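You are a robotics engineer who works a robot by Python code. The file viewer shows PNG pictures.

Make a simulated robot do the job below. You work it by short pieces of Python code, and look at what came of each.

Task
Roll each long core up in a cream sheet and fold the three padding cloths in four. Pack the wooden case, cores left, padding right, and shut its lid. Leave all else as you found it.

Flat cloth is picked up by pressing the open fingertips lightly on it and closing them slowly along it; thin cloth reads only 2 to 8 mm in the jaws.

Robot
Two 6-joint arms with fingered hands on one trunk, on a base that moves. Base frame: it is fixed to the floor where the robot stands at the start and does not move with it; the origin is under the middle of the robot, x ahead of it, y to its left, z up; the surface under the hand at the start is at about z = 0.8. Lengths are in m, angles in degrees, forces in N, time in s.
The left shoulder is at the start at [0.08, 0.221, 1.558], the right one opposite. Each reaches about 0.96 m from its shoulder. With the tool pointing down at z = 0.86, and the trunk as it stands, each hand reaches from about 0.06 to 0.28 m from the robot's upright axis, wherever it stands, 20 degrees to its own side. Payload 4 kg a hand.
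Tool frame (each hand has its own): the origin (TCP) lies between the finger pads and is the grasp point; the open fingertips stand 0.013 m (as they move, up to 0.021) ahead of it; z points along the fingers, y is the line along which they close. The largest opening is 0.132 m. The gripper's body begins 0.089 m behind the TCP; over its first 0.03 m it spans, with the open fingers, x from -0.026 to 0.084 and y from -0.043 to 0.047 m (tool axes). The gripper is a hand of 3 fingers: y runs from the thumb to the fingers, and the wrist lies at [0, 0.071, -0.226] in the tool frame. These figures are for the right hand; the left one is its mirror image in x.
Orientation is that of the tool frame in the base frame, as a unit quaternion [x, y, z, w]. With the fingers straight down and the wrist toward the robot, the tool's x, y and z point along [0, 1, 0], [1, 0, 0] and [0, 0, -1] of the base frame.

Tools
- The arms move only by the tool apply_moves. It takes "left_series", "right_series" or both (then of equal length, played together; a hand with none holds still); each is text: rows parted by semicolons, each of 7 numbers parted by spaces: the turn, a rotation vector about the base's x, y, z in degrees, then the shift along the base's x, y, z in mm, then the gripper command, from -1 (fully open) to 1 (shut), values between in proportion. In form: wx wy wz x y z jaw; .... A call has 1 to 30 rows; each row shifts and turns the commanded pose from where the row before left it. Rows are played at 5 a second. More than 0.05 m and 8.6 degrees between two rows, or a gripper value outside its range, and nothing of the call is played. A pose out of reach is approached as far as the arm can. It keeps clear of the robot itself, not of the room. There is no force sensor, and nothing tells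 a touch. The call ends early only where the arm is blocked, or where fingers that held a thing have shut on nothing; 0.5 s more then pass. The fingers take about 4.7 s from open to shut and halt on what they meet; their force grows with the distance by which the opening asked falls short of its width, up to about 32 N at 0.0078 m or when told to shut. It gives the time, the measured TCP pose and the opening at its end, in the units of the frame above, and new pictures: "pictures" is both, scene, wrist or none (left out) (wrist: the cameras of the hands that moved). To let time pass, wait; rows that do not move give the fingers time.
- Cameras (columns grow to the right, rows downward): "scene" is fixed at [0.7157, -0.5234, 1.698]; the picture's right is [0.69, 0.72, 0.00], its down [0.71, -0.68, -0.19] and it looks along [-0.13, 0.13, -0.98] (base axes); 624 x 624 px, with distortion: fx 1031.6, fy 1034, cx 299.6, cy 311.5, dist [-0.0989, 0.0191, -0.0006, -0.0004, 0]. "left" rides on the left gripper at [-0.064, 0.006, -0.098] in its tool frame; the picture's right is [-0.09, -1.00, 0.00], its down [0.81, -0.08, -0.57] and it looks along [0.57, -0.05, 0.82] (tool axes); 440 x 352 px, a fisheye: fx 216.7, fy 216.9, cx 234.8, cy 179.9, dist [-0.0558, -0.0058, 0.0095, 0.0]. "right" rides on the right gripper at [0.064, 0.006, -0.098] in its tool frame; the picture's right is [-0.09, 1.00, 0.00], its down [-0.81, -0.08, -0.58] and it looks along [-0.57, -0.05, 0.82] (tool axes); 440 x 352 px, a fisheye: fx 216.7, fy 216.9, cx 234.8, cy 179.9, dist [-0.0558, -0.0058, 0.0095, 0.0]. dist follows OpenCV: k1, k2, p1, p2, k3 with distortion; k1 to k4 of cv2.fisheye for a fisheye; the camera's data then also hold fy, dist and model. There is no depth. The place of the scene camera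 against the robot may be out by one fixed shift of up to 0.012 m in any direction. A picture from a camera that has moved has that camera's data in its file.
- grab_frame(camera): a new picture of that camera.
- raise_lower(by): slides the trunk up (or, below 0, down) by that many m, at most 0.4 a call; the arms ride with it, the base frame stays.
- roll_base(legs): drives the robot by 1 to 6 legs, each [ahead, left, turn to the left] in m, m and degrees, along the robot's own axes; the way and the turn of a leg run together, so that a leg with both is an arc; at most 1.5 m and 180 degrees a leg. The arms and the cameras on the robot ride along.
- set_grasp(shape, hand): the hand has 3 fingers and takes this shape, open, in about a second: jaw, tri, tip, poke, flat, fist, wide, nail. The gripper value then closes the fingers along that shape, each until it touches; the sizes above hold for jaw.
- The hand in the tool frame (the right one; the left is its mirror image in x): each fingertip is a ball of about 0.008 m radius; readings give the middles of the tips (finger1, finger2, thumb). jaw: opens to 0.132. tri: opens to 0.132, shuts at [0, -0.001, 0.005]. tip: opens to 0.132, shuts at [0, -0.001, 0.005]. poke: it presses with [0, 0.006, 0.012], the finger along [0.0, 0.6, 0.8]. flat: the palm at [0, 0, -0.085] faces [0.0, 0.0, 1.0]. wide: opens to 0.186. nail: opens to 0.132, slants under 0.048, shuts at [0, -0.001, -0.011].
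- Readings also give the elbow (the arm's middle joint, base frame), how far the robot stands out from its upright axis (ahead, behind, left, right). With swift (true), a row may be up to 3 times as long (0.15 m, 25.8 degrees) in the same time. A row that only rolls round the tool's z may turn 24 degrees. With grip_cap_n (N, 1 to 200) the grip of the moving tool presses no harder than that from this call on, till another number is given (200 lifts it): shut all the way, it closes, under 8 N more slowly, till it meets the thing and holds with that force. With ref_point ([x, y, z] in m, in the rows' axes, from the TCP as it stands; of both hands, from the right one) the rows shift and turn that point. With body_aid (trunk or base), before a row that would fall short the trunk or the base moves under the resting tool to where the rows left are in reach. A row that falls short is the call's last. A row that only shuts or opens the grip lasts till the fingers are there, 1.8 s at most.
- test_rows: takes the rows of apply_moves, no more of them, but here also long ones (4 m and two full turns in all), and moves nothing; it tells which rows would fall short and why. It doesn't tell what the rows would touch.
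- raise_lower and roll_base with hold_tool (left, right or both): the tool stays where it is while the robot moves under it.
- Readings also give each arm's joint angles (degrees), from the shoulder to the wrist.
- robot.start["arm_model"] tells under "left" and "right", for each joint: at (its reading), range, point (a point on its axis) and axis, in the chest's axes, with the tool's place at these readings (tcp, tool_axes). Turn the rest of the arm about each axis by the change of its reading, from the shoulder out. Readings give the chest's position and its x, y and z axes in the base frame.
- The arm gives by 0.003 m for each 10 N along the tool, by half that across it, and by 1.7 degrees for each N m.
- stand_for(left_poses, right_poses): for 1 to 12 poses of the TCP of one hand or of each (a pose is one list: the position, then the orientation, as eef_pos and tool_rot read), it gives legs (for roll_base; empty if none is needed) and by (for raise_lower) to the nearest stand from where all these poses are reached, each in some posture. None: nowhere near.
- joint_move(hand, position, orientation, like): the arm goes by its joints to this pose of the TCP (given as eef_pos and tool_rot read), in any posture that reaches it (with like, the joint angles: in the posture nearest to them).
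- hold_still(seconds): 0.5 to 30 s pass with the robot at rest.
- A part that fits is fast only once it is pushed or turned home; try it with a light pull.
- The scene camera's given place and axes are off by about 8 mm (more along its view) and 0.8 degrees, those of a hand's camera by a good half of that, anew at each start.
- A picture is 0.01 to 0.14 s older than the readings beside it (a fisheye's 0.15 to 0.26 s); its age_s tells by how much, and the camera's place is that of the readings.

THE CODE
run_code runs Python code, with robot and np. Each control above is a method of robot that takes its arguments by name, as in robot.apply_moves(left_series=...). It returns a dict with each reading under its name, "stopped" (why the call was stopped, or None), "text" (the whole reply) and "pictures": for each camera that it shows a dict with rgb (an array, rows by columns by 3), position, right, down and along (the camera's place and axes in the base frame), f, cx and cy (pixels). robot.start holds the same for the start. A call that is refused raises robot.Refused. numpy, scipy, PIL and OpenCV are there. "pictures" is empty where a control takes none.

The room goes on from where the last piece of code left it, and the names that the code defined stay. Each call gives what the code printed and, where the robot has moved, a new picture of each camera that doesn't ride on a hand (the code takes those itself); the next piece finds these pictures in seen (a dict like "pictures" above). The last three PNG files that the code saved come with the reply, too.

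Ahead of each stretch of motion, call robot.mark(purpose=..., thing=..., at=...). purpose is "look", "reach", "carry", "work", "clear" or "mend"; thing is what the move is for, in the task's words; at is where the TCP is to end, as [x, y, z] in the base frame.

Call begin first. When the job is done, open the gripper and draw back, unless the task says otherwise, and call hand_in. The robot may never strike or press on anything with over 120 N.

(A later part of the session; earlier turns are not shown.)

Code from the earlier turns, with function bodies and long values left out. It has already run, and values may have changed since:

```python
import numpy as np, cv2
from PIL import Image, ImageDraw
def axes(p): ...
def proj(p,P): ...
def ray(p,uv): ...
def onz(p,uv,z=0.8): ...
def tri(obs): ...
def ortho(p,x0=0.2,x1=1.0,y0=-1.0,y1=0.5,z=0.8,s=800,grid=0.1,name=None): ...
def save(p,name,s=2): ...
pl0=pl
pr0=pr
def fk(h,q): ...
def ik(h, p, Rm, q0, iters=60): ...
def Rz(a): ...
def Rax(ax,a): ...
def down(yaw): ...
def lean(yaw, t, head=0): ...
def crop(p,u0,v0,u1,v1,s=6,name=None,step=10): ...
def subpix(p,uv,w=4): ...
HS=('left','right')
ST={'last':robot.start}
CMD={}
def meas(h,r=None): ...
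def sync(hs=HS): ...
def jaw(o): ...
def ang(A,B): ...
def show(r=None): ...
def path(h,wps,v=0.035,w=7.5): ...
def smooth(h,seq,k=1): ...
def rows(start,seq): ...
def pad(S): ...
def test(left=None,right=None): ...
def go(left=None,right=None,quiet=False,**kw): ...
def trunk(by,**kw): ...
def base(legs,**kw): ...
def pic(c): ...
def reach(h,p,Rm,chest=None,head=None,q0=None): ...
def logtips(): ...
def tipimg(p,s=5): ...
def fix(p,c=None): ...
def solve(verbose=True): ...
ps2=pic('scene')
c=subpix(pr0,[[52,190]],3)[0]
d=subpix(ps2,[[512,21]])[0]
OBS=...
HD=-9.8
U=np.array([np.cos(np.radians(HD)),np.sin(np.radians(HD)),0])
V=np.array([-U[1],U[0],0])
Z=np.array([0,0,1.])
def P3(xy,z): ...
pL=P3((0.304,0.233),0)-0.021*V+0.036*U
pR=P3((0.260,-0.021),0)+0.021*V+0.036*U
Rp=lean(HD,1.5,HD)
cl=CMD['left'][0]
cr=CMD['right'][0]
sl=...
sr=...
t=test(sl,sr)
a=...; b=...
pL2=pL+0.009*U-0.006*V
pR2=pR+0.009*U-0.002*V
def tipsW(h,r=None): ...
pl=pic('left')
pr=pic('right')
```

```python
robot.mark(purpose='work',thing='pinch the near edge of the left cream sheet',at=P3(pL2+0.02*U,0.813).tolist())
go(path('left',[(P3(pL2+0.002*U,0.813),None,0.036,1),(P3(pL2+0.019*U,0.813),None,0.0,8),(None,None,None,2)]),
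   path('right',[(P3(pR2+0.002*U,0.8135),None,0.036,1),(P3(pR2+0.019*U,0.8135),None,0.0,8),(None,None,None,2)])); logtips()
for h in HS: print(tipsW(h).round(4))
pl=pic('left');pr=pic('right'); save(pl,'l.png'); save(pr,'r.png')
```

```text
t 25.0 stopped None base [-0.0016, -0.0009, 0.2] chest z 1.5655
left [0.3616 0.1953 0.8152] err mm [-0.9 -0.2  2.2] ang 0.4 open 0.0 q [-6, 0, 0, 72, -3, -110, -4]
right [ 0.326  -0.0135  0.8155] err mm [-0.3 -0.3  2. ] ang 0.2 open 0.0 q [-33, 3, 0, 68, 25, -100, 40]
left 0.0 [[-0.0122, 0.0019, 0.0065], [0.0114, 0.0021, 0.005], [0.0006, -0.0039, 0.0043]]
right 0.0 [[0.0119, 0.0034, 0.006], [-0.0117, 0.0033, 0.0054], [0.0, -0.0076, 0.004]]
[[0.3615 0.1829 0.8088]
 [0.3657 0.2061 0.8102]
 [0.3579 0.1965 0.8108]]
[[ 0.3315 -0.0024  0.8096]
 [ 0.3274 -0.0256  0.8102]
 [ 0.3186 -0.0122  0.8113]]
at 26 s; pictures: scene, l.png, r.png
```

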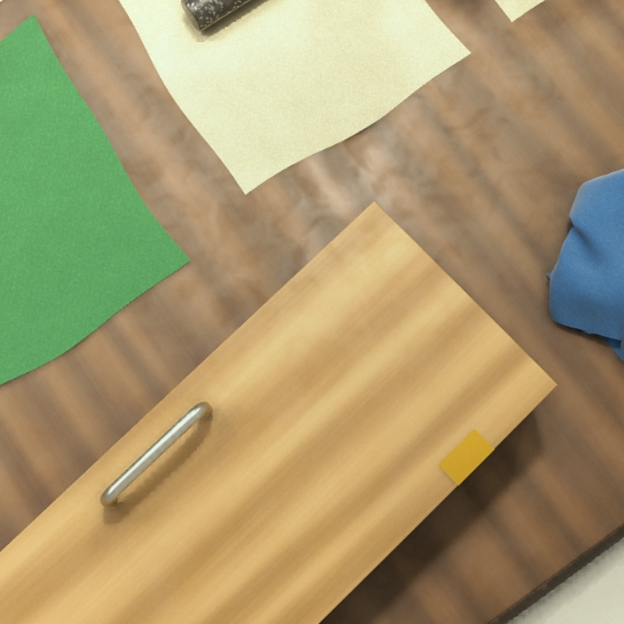

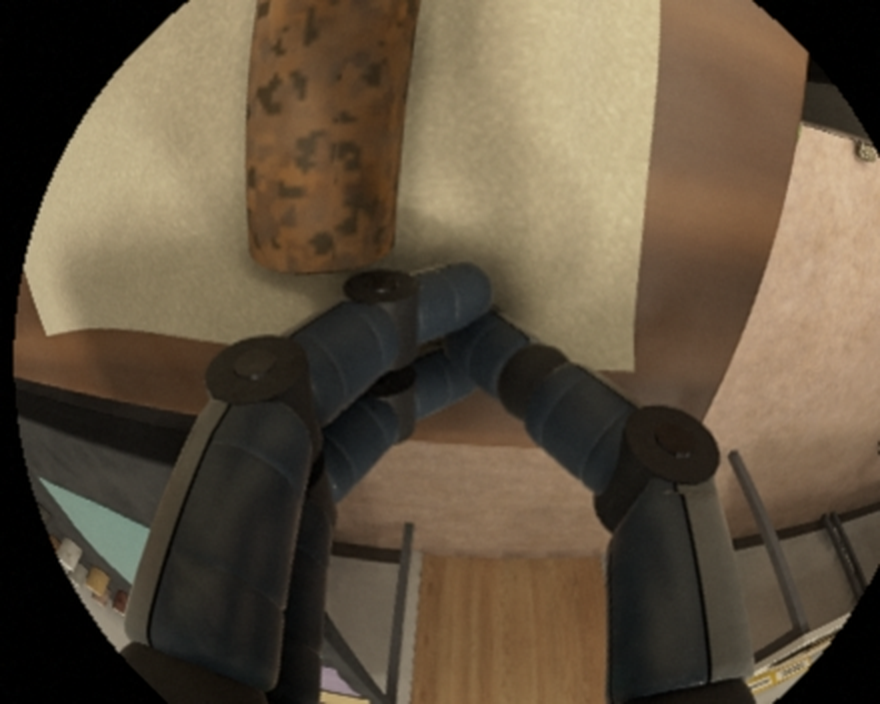

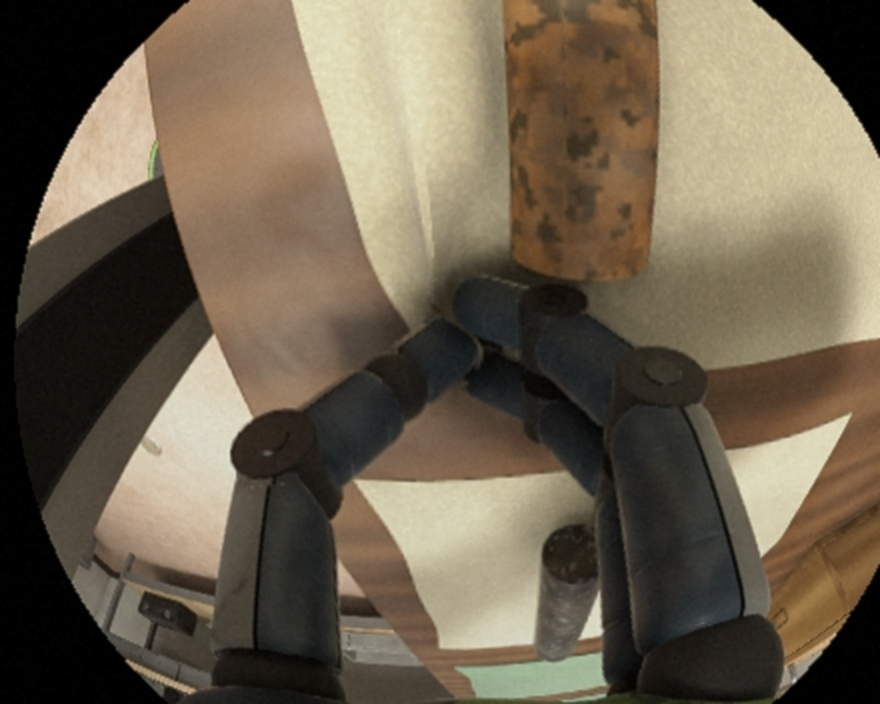

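```python
def enh(p,g=0.7):
    q=dict(p); q['rgb']=(255*(p['rgb']/255.)**g).astype(np.uint8); return q
crop(enh(pr),150,80,310,220,7,'r.png'); crop(enh(pl),170,90,330,220,7,'l.png')
print(robot.grab_frame(camera='left')['text'])
```

```text
taken
at 28 s; pictures: r.png, l.png
```

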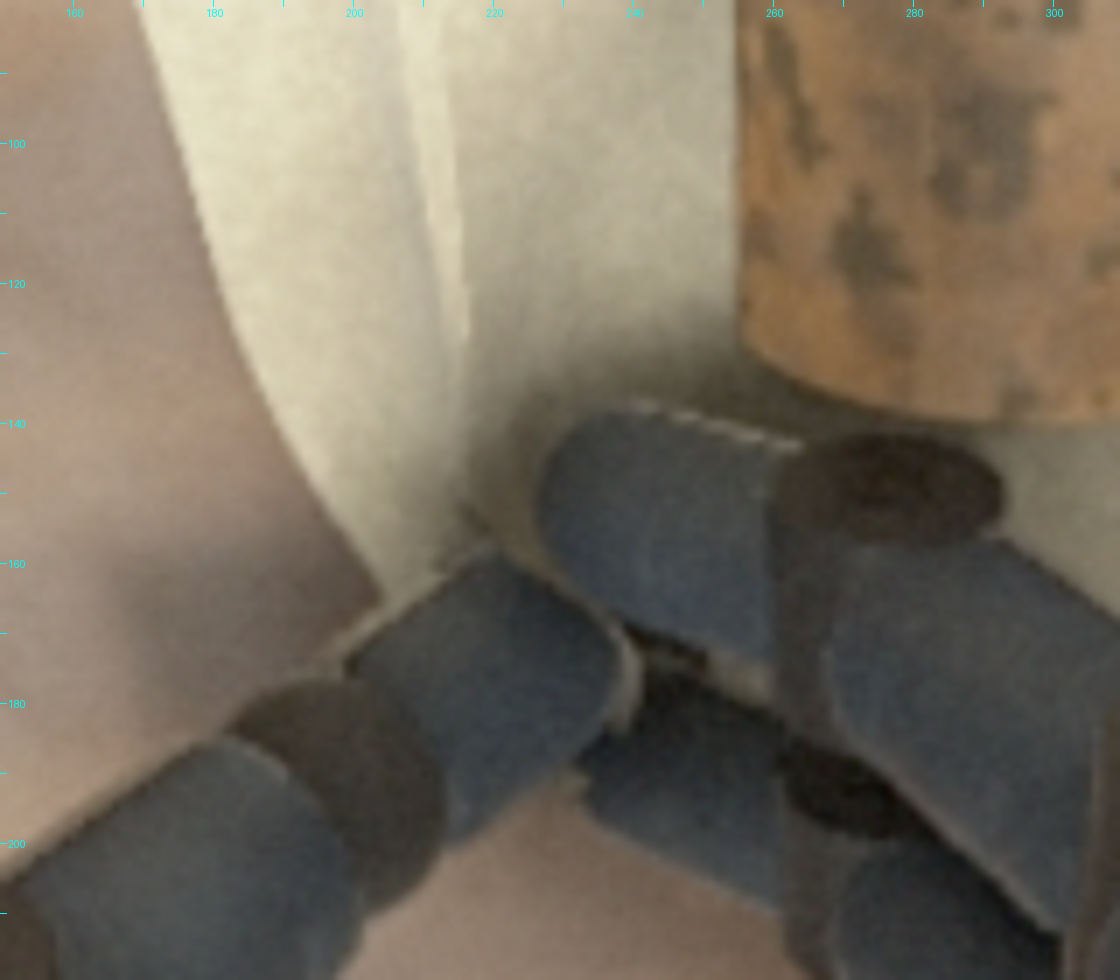

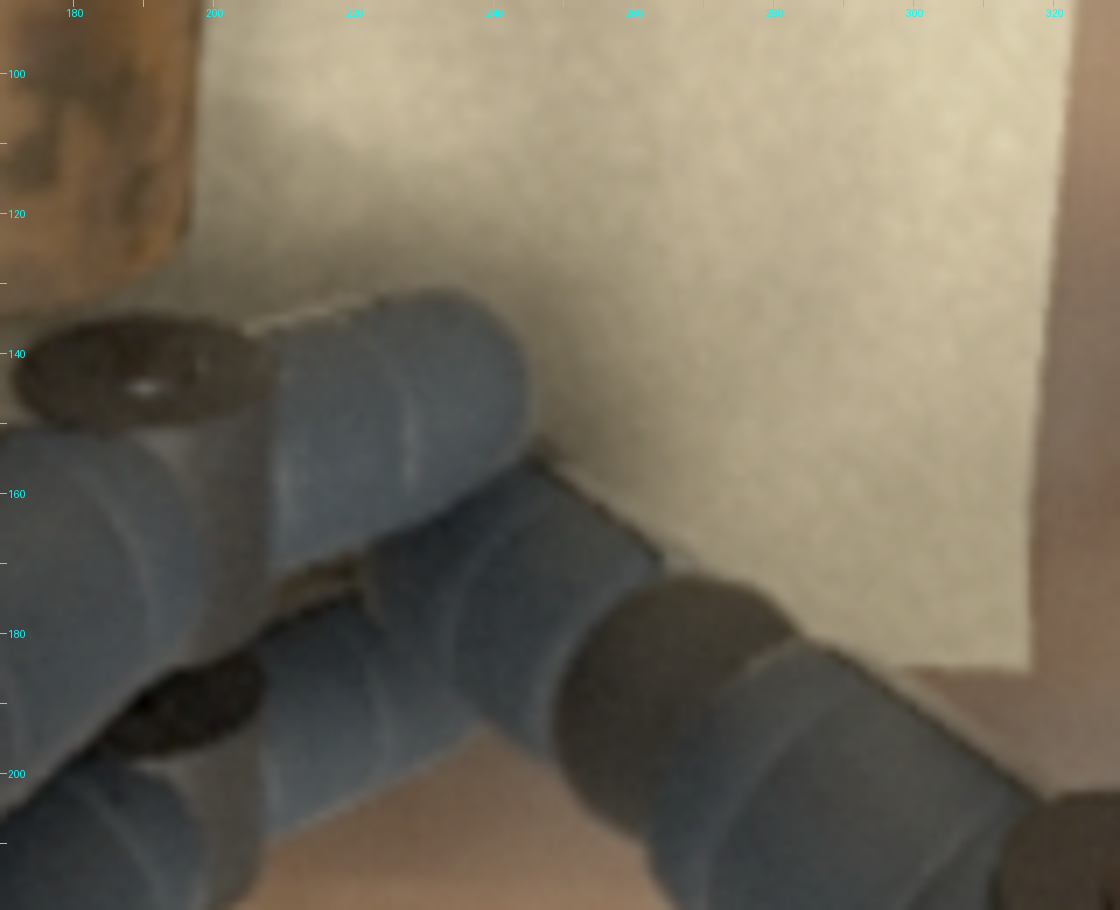

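```python
robot.mark(purpose='mend',thing='left pinch on the cream sheet',at=P3(pL2+0.019*U,0.813).tolist())
pL3=pL2-0.002*V
go(path('left',[(P3(pL2+0.019*U,0.821),None,0.0,1),(P3(pL3,0.821),lean(HD,4,HD),0.040,8),(P3(pL3,0.8135),None,None,2)])); logtips()
print(tipsW('left').round(4))
go(path('left',[(P3(pL3+0.002*U,0.8133),None,0.036,1),(P3(pL3+0.019*U,0.8122),None,0.0,8),(None,None,None,2)])); logtips()
print(tipsW('left').round(4))
pl=pic('left'); save(pl,'l.png')
```

```text
t 31.4 stopped None base [-0.0016, -0.0009, 0.2] chest z 1.5656
left [0.3421 0.1971 0.8165] err mm [-1.3  0.3  3. ] ang 0.6 open 0.0395 q [-6, -5, 0, 77, -3, -108, -4]
right [ 0.3259 -0.0135  0.8153] err mm [-0.4 -0.3  1.8] ang 0.2 open 0.0 q [-33, 3, 0, 68, 25, -100, 40]
left 0.0395 [[-0.0121, 0.0282, 0.0045], [0.0128, 0.0276, 0.0051], [-0.0001, -0.0298, 0.0043]]
right 0.0 [[0.0119, 0.0034, 0.006], [-0.0117, 0.0033, 0.0054], [0.0001, -0.0074, 0.004]]
[[0.368  0.1803 0.8137]
 [0.3717 0.2049 0.8131]
 [0.313  0.2021 0.8104]]
t 33.9 stopped None base [-0.0016, -0.0009, 0.2] chest z 1.5655
left [0.3613 0.1933 0.8131] err mm [-0.8 -0.2  0.9] ang 0.4 open 0.0102 q [-6, -2, 0, 74, -2, -107, -4]
right [ 0.326  -0.0135  0.8153] err mm [-0.3 -0.3  1.8] ang 0.2 open 0.0 q [-33, 2, 0, 68, 25, -100, 40]
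left 0.0102 [[-0.0126, 0.0072, 0.0034], [0.0122, 0.0072, 0.0023], [0.0005, -0.0069, -0.0004]]
right 0.0 [[0.0119, 0.0034, 0.006], [-0.0117, 0.0033, 0.0054], [0.0001, -0.0074, 0.004]]
[[0.3664 0.1796 0.8101]
 [0.3706 0.2041 0.8113]
 [0.3546 0.195  0.8131]]
at 34 s; pictures: scene, l.png
```

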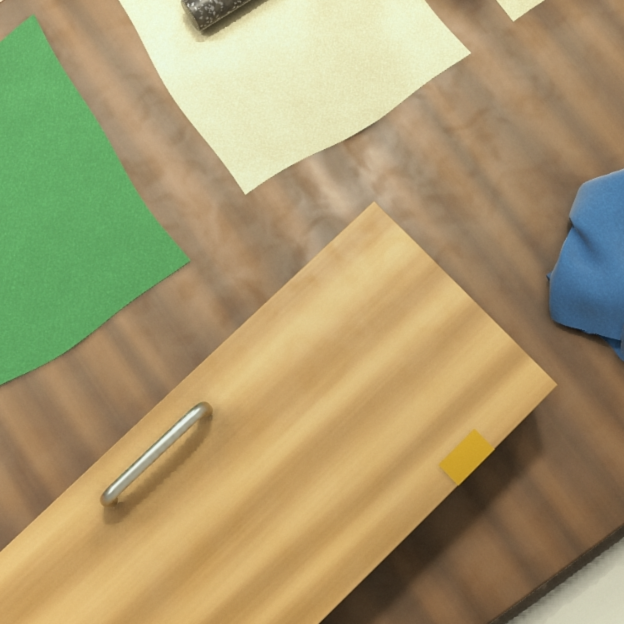

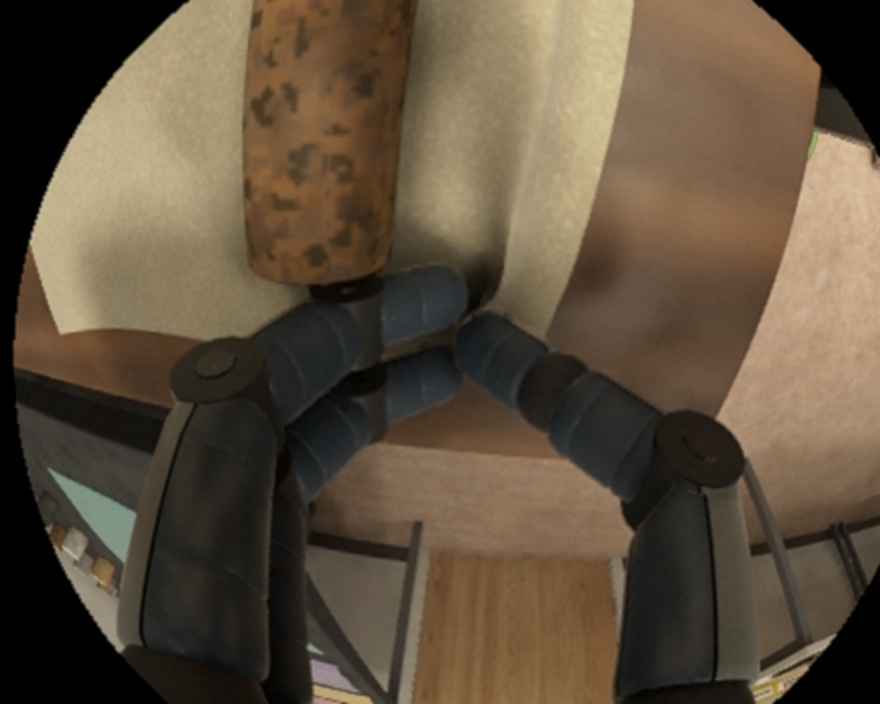

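```python
robot.mark(purpose='work',thing='lift the sheet edge over the tan core',at=(CMD['left'][0]+0.012*U+0.034*Z).tolist())
cl=CMD['left'][0].copy(); cr=CMD['right'][0].copy()
go(path('left',[(P3(cl+0.002*U,0.825),None,None,2),(P3(cl+0.012*U,0.847),None,None,3)]),path('right',[(P3(cr+0.002*U,0.825),None,None,2),(P3(cr+0.012*U,0.847),lean(HD,4,HD),None,3)])); logtips()
pl=pic('left');pr=pic('right'); save(enh(pl),'l.png'); save(enh(pr),'r.png')
```

```text
t 36.0 stopped None base [-0.0016, -0.0009, 0.2] chest z 1.5654
left [0.3732 0.1913 0.8472] err mm [-0.8 -0.2  0.2] ang 0.4 open 0.0062 q [-6, -3, 0, 80, -2, -114, -4]
right [ 0.338  -0.0155  0.8476] err mm [-0.1 -0.3  0.6] ang 0.4 open 0.0 q [-33, 0, 0, 77, 24, -104, 43]
left 0.0062 [[-0.0122, 0.0071, 0.0036], [0.0122, 0.0072, 0.0023], [0.0001, -0.0053, 0.0009]]
right 0.0 [[0.0119, 0.0034, 0.006], [-0.0115, 0.003, 0.0052], [0.0001, -0.0074, 0.004]]
at 36 s; pictures: scene, l.png, r.png
```

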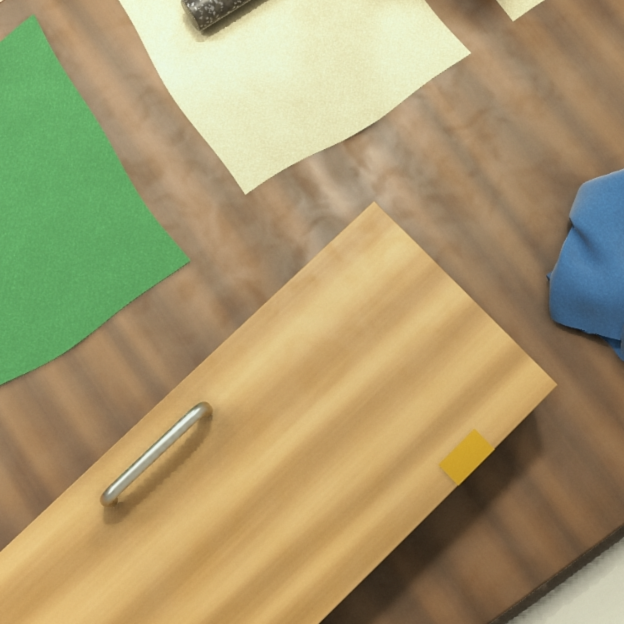

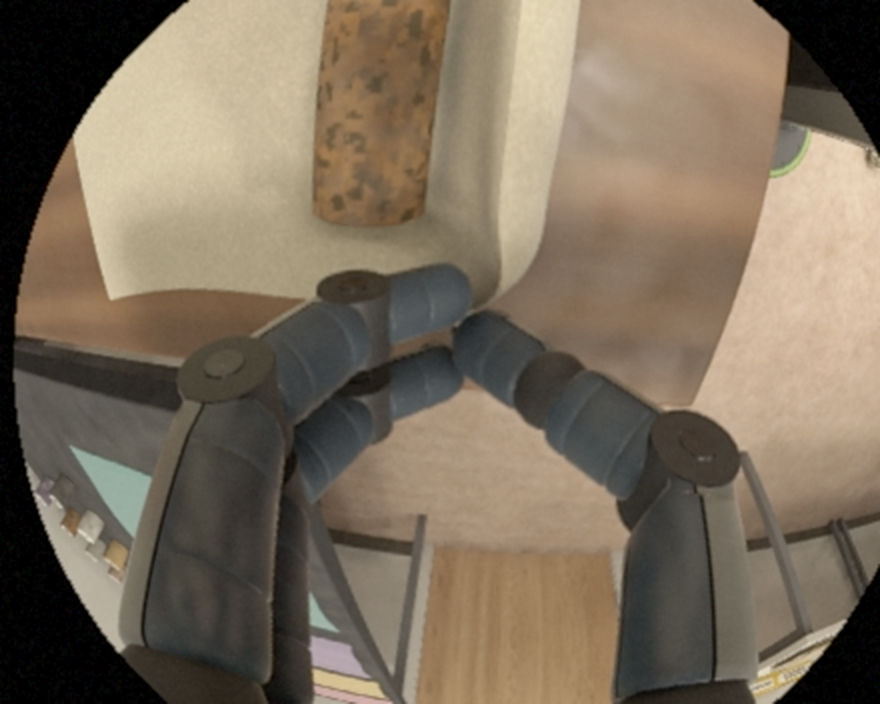

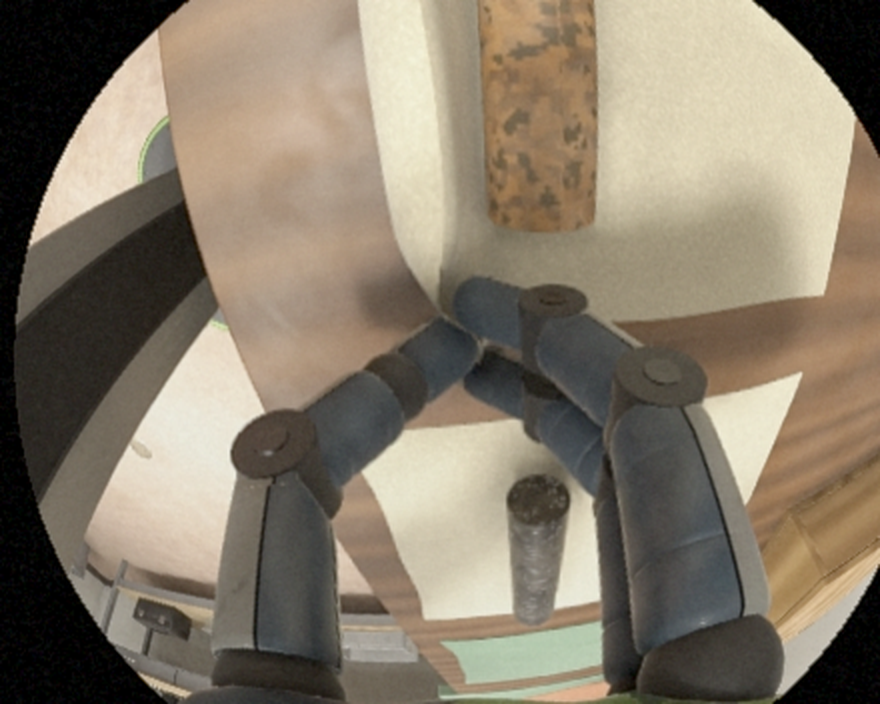

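```python
def uv_(p): p=np.atleast_2d(p); return np.c_[p@U,p@V].round(4)
print('core ends',uv_(onz(fix(pl),[[185,108]],0.819)),uv_(onz(fix(pr),[[271,111]],0.819)),'tcp',uv_(CMD['left'][0]),uv_(CMD['right'][0]))
cl=CMD['left'][0].copy(); cr=CMD['right'][0].copy()
sl=path('left',[(P3(cl+0.02*U,0.852),lean(HD,8,HD),None,2),(P3(cl+0.07*U,0.848),lean(HD,7,HD),None,5)])
sr=path('right',[(P3(cr+0.02*U,0.852),lean(HD,7,HD),None,2),(P3(cr+0.07*U,0.848),None,None,5)])
t=test(sl,sr)
if 'short' not in t['text']:
    go(sl,sr); logtips()
    pl=pic('left');pr=pic('right'); save(enh(pl,.85),'l.png'); save(enh(pr,.85),'r.png')
```

```text
core ends [[0.3664 0.2295]] [[0.3611 0.0661]] tcp [[0.3359 0.2523]] [[0.3358 0.0426]]
7 rows: every row is in reach
left fingertips at the last pose, as now bent (base frame): [[0.447, 0.166, 0.845], [0.451, 0.19, 0.846], [0.436, 0.181, 0.846]]
right fingertips at the last pose, as now bent (base frame): [[0.413, -0.016, 0.842], [0.408, -0.04, 0.843], [0.4, -0.026, 0.843]]
t 38.0 stopped None base [-0.0016, -0.0009, 0.2] chest z 1.5654
left [0.4414 0.1796 0.8479] err mm [-1.5  0.  -0.1] ang 0.3 open 0.0062 q [-7, 6, 0, 71, -2, -110, -3]
right [ 0.4071 -0.0276  0.8479] err mm [-0.  -0.5 -0.1] ang 0.4 open 0.0 q [-27, 8, 0, 69, 19, -103, 37]
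left 0.0062 [[-0.0122, 0.0071, 0.0036], [0.0122, 0.0072, 0.0023], [0.0001, -0.0053, 0.0009]]
right 0.0 [[0.0119, 0.0034, 0.006], [-0.0115, 0.003, 0.0052], [0.0001, -0.0074, 0.004]]
at 38 s; pictures: scene, l.png, r.png
```

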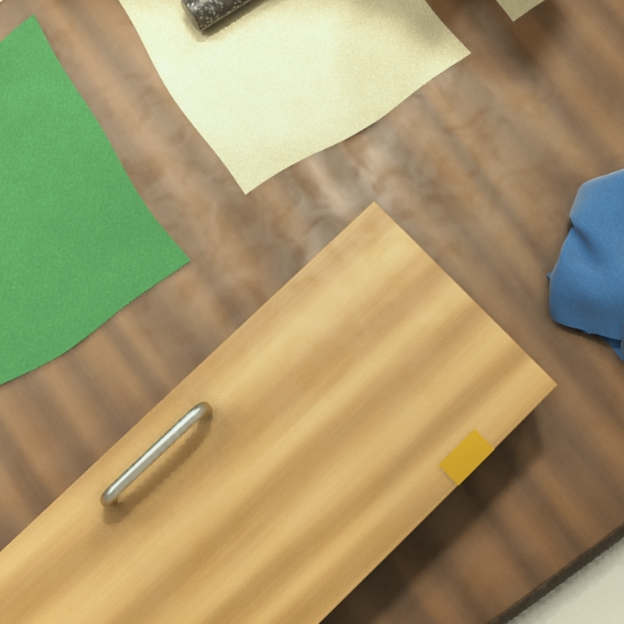

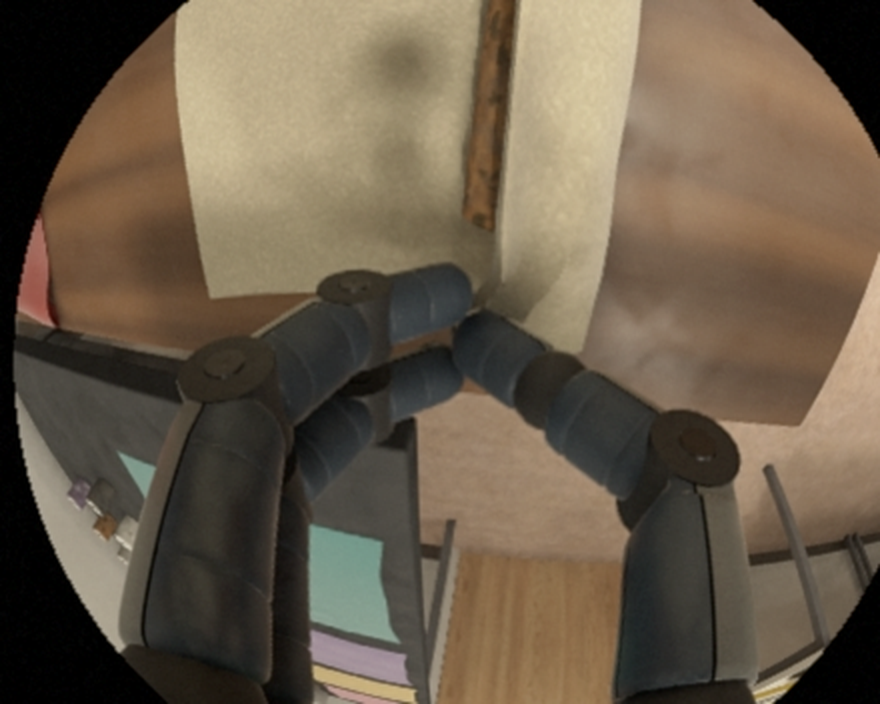

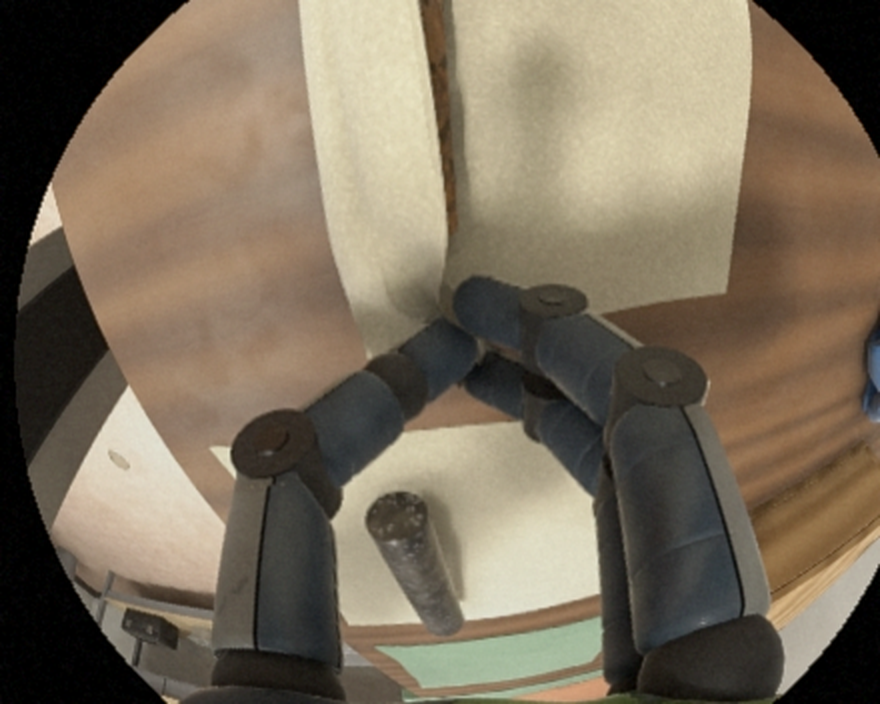

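```python
def uvortho(p,u0,u1,v0,v1,z=0.8,s=2000,grid=.02,name=None,g=1.0):
    q=dict(fix(p)); M=np.array([U,V,Z])
    for k in ('position','right','down','along'): q[k]=M@np.asarray(q[k])
    if g!=1: q=enh(q,g)
    return ortho(q,u0,u1,v0,v1,z=z,s=s,grid=grid,name=name)
a=uvortho(pl,0.32,0.56,0.12,0.32,z=0.82,s=3000);b=uvortho(pr,0.32,0.56,-0.02,0.18,z=0.82,s=3000)
Image.fromarray(np.hstack([a,b])).save('a.png')
crop(pr,140,0,280,190,5,'r.png'); crop(pl,200,0,340,190,5,'l.png')
print(uv_(CMD['left'][0]),uv_(CMD['right'][0]))
```

```text
[[0.4059 0.2523]] [[0.4058 0.0426]]
at 38 s; pictures: a.png, r.png, l.png
```

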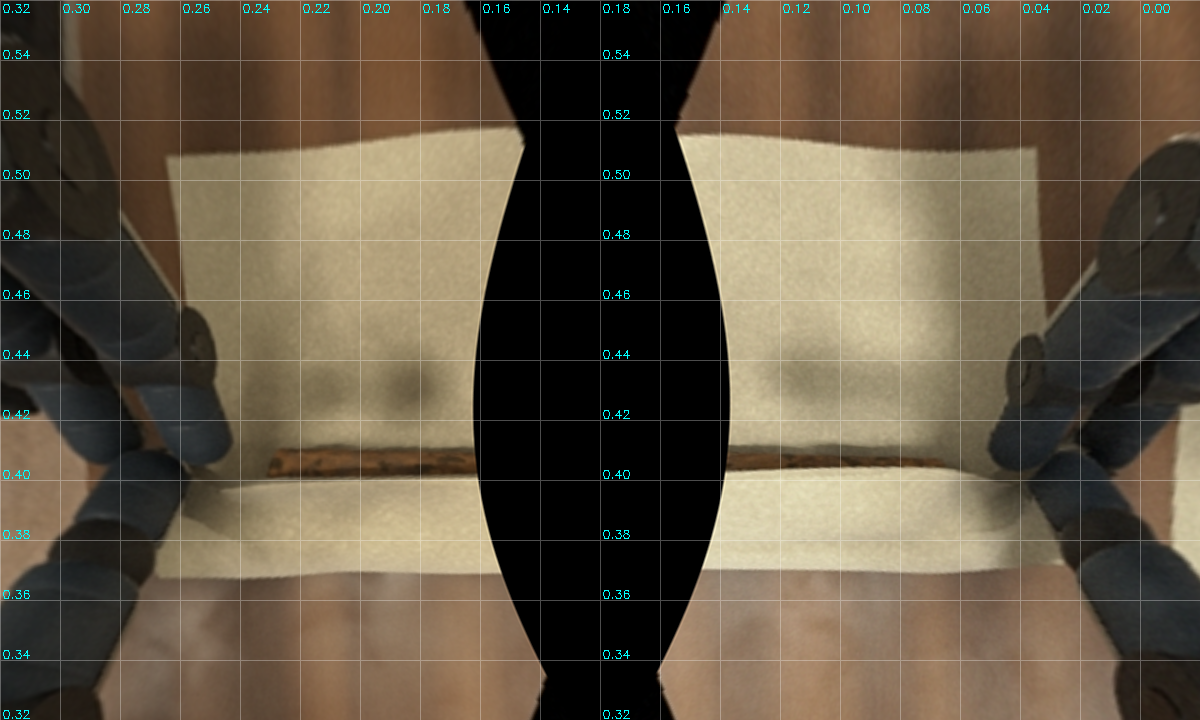

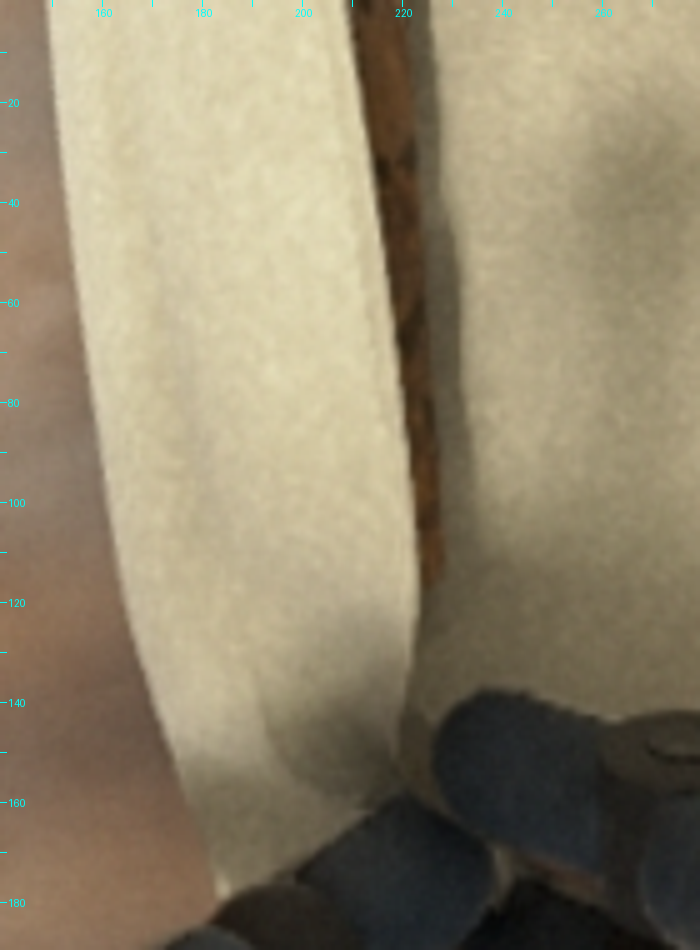

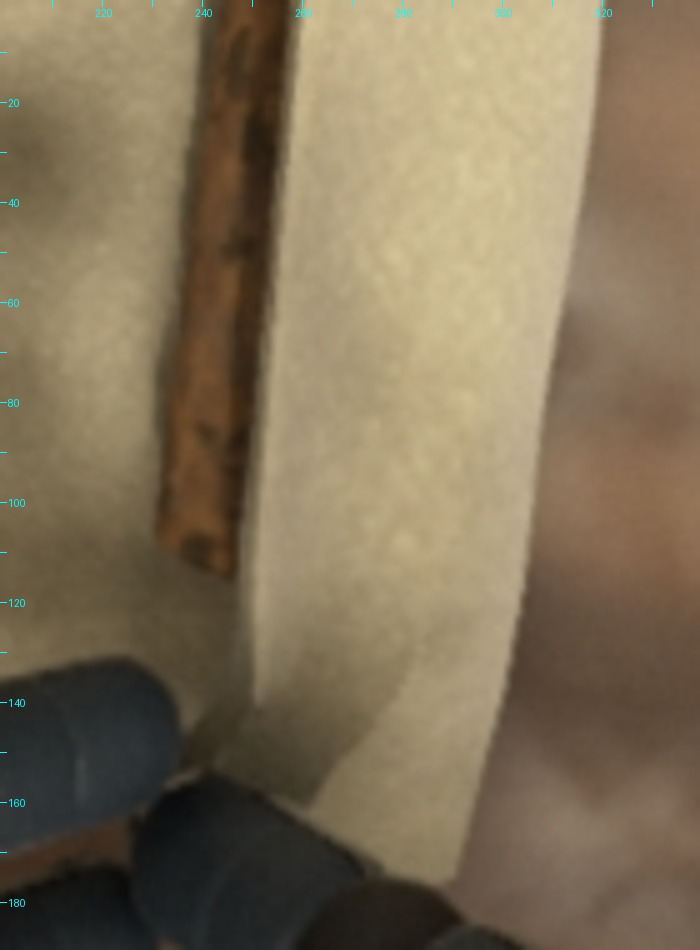

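```python
def Q(u,v,z): return u*U+v*V+z*Z
robot.mark(purpose='work',thing='tuck the sheet edge in front of the tan core',at=Q(0.438,0.2523,0.817).tolist())
W=[(0.422,0.8385,6),(0.433,0.828,4),(0.438,0.8175,3)]
sl=path('left',[(Q(u,0.2523,z-0.001),lean(HD,t,HD),None,2) for u,z,t in W])
sr=path('right',[(Q(u,0.0426,z),lean(HD,t,HD),None,2) for u,z,t in W])
t=test(sl,sr)
if 'short' not in t['text']:
    go(sl,sr); logtips()
    pl=pic('left');pr=pic('right'); save(enh(pl,.85),'l.png'); save(enh(pr,.85),'r.png')
    a=uvortho(pl,0.34,0.54,0.12,0.32,z=0.82,s=3000);b=uvortho(pr,0.34,0.54,-0.02,0.18,z=0.82,s=3000)
    Image.fromarray(np.hstack([a,b])).save('a.png')
```

```text
6 rows: every row is in reach
left fingertips at the last pose, as now bent (base frame): [[0.479, 0.161, 0.813], [0.483, 0.185, 0.814], [0.468, 0.175, 0.815]]
right fingertips at the last pose, as now bent (base frame): [[0.444, -0.022, 0.812], [0.44, -0.045, 0.813], [0.432, -0.032, 0.813]]
t 39.7 stopped None base [-0.0016, -0.0009, 0.2] chest z 1.5655
left [0.4739 0.1738 0.8177] err mm [-0.7 -0.3  1.2] ang 0.4 open 0.006 q [-7, 18, 0, 48, -2, -103, -3]
right [ 0.439  -0.0325  0.8181] err mm [0.1 0.1 0.6] ang 0.1 open 0.0 q [-24, 18, 0, 48, 19, -98, 31]
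left 0.006 [[-0.0122, 0.0071, 0.0036], [0.0122, 0.0072, 0.0023], [0.0002, -0.0044, 0.0013]]
right 0.0 [[0.0119, 0.0034, 0.006], [-0.0115, 0.003, 0.0052], [0.0001, -0.0074, 0.004]]
at 40 s; pictures: scene, l.png, r.png, a.png
```

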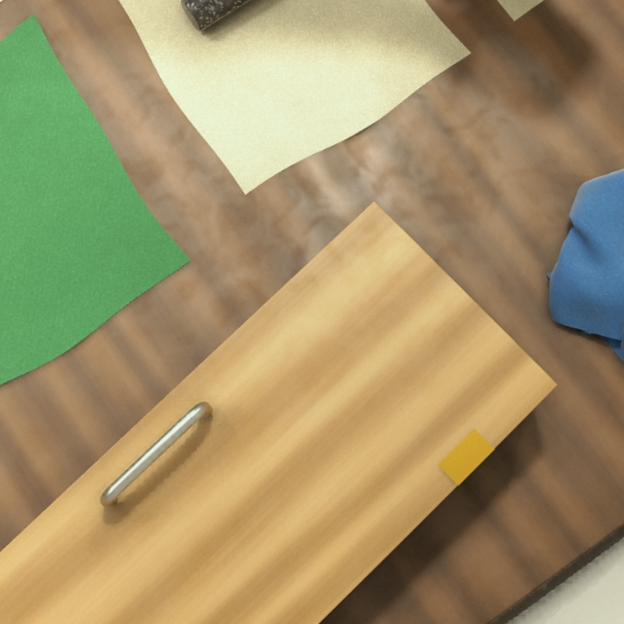

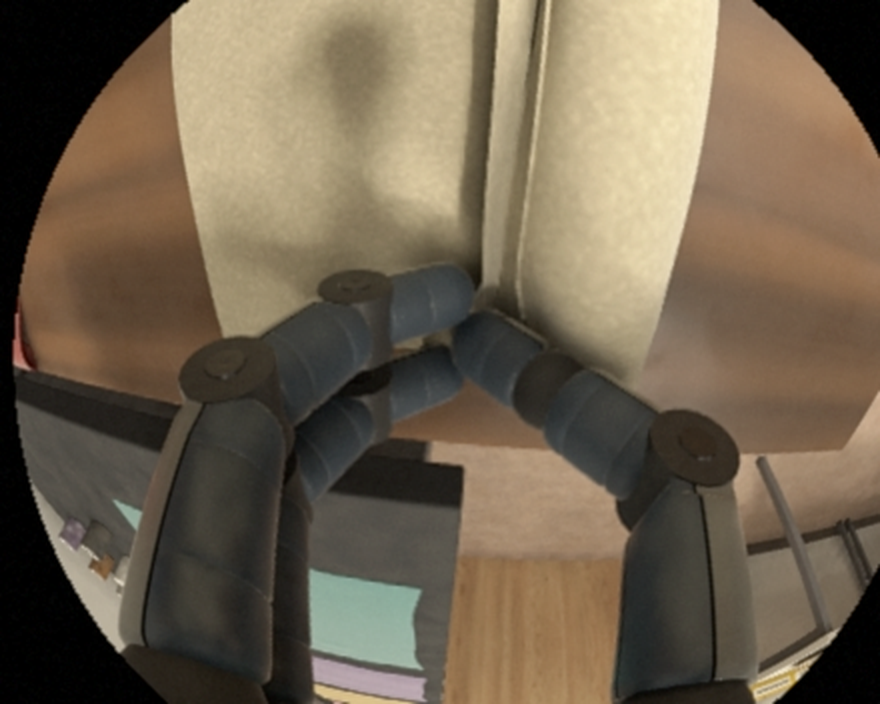

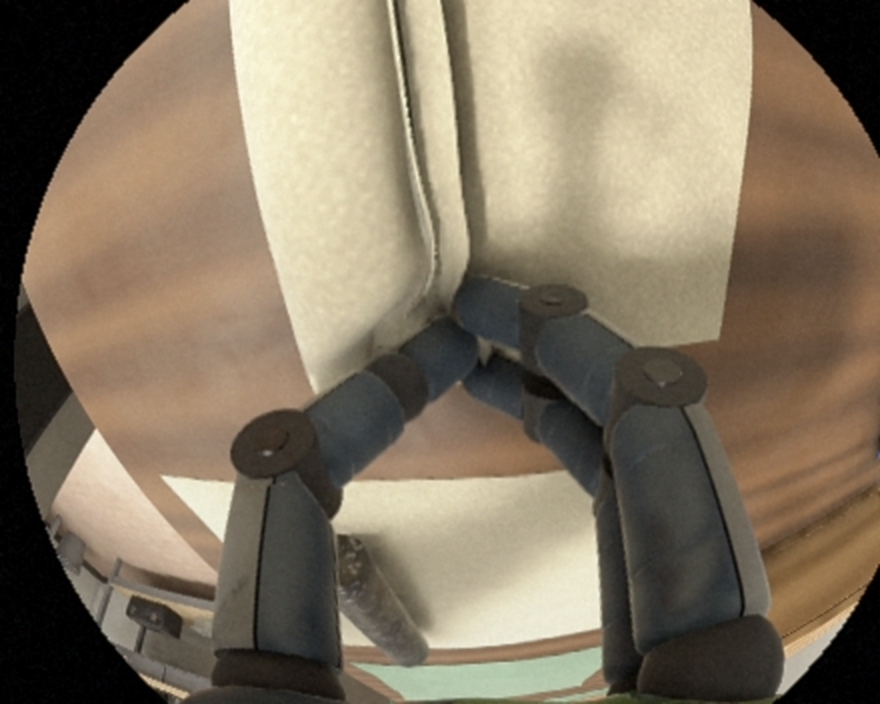

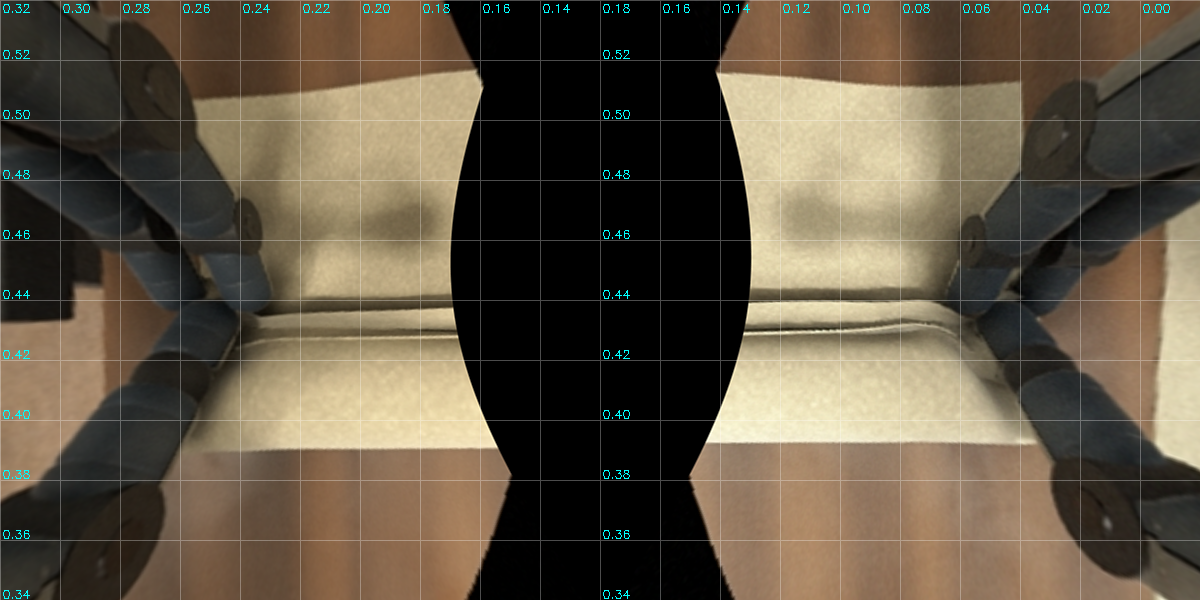

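```python
robot.mark(purpose='clear',thing='left cream sheet',at=Q(0.452,0.262,0.87).tolist())
CMD['left'][2]=0.004
sl=path('left',[(Q(0.446,0.2523,0.8175),None,0.016,3),(Q(0.452,0.258,0.835),lean(HD,6,HD),None,2),(Q(0.452,0.262,0.875),lean(HD,16,HD),None,3)])
sr=path('right',[(Q(0.446,0.0426,0.8185),None,0.016,3),(Q(0.452,0.037,0.835),lean(HD,5,HD),None,2),(Q(0.452,0.033,0.875),lean(HD,10,HD),None,3)])
t=test(sl,sr)
if 'short' not in t['text']:
    go(sl,sr); logtips()
    pl=pic('left');pr=pic('right'); save(enh(pl,.85),'l.png'); save(enh(pr,.85),'r.png')
    a=uvortho(pl,0.34,0.54,0.12,0.32,z=0.82,s=3000);b=uvortho(pr,0.34,0.54,-0.02,0.18,z=0.82,s=3000)
    Image.fromarray(np.hstack([a,b])).save('a.png')
```

```text
8 rows: every row is in reach
left fingertips at the last pose, as now bent (base frame): [[0.494, 0.168, 0.873], [0.498, 0.192, 0.874], [0.484, 0.182, 0.873]]
right fingertips at the last pose, as now bent (base frame): [[0.457, -0.034, 0.869], [0.453, -0.057, 0.87], [0.445, -0.044, 0.87]]
t 41.8 stopped None base [-0.0015, -0.0009, 0.2] chest z 1.5654
left [0.4894 0.1812 0.8752] err mm [-0.6 -0.   0.2] ang 0.1 open 0.0139 q [-5, 6, 0, 76, -2, -106, -4]
right [ 0.4512 -0.0451  0.8747] err mm [ 0.2 -0.7 -0.3] ang 0.2 open 0.0178 q [-24, 10, 0, 71, 16, -106, 34]
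left 0.0139 [[-0.0117, 0.0157, 0.0048], [0.0115, 0.0159, 0.0046], [0.0005, -0.0176, 0.0049]]
right 0.0178 [[0.0121, 0.0155, 0.005], [-0.0115, 0.0163, 0.005], [-0.0001, -0.0164, 0.0034]]
at 42 s; pictures: scene, l.png, r.png, a.png
```

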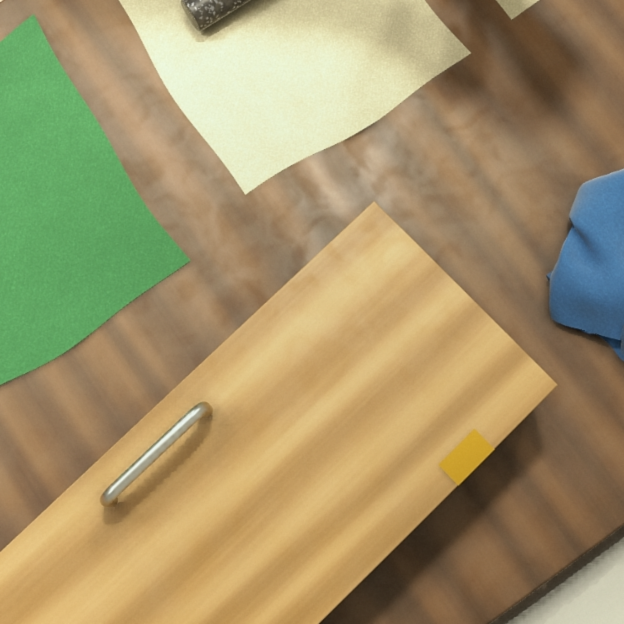

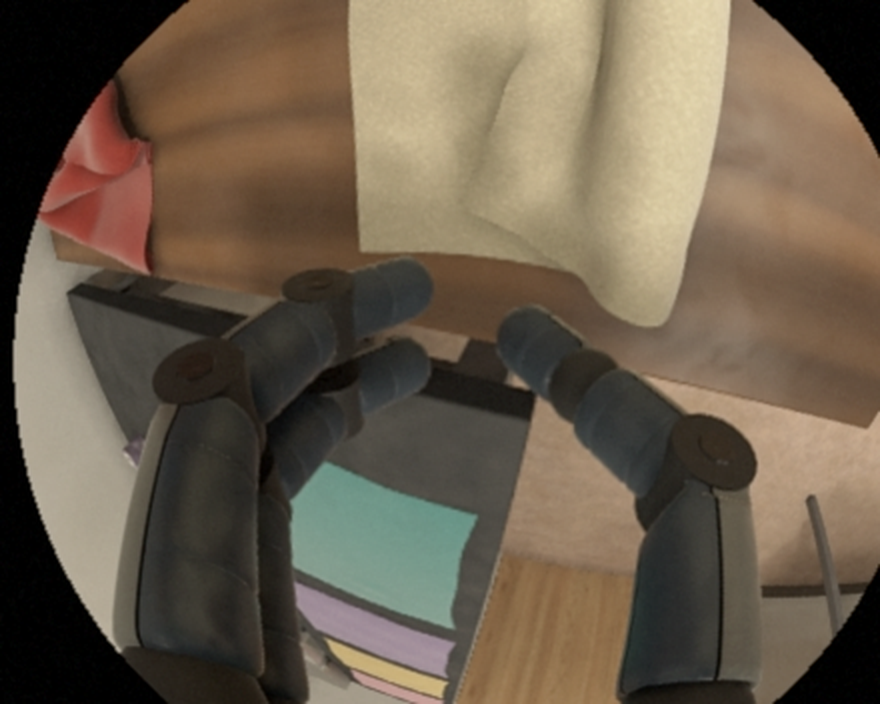

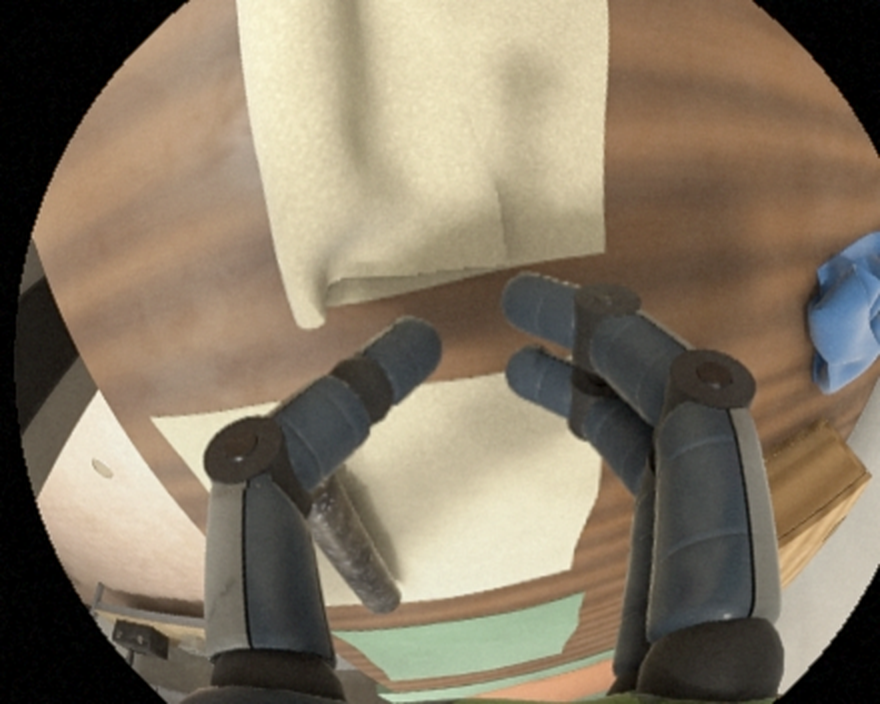

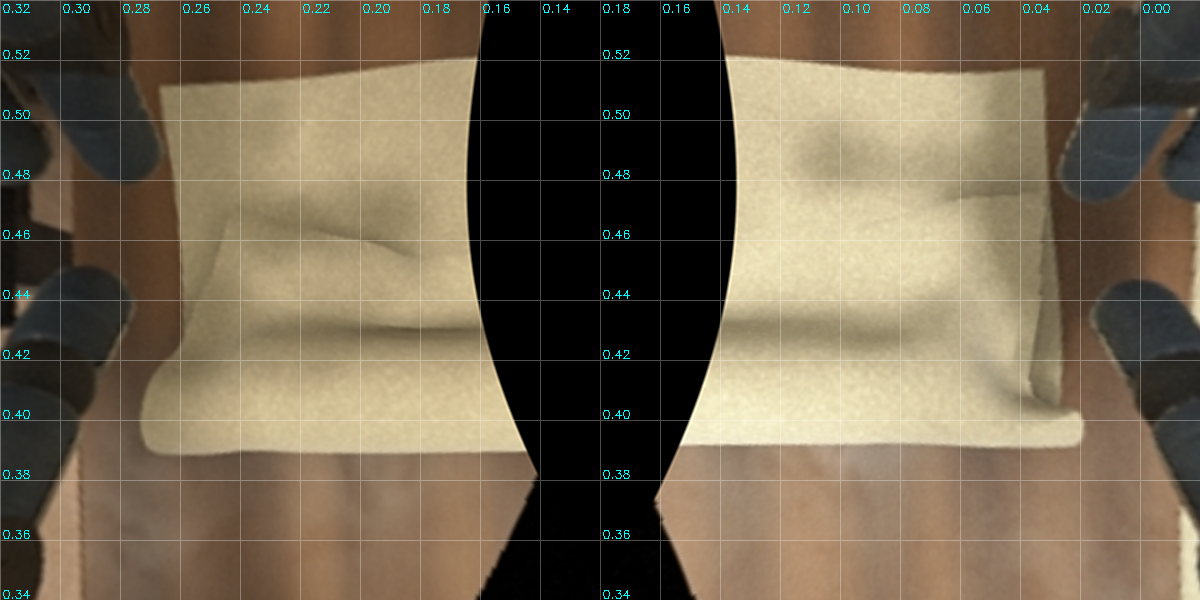

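```python
sl=smooth('left',path('left',[(Q(0.45,0.255,0.895),lean(HD,35,HD),None,3),(Q(0.445,0.148,0.92),lean(HD,90,HD),0.03,9)]))
Robs=Rax(U,40)@lean(HD,12,HD)
print(Robs[:,2])
sr=smooth('right',path('right',[(Q(0.43,-0.06,0.885),Robs,0.04,8)]))
t=test(sl,sr)
if 'short' not in t['text']:
    robot.mark(purpose='reach',thing='the tan core in its sheet',at=Q(0.445,0.148,0.92).tolist())
    go(sl,sr)
    r=robot.set_grasp(shape='flat',hand='left'); ST['last']=r; print(r['left_shape'],r['left_opening'],r['left_fingertips'])
    pl=pic('left');pr=pic('right'); save(enh(pl,.85),'l.png'); save(enh(pr,.85),'r.png')
```

```text
[ 0.31189554  0.58417796 -0.74930453]
12 rows: every row is in reach
left fingertips at the last pose, as now bent (base frame): [[0.465, 0.057, 0.936], [0.469, 0.081, 0.936], [0.467, 0.069, 0.903]]
right fingertips at the last pose, as now bent (base frame): [[0.431, -0.126, 0.891], [0.428, -0.144, 0.875], [0.399, -0.126, 0.879]]
t 44.8 stopped None base [-0.0016, -0.0009, 0.2] chest z 1.5654
left [0.4619 0.07   0.9202] err mm [-1.8 -0.1  0.2] ang 0.2 open 0.0286 q [-35, -19, 0, 78, -59, -23, 74]
right [ 0.4131 -0.1325  0.8844] err mm [-0.4 -0.2 -0.6] ang 0.4 open 0.0402 q [11, -4, 0, 80, 36, -107, -10]
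flat 0.0 [[-0.0116, 0.024, 0.0162], [0.0116, 0.0244, 0.0157], [-0.0003, 0.0228, 0.0014]]
at 46 s; pictures: scene, l.png, r.png
```

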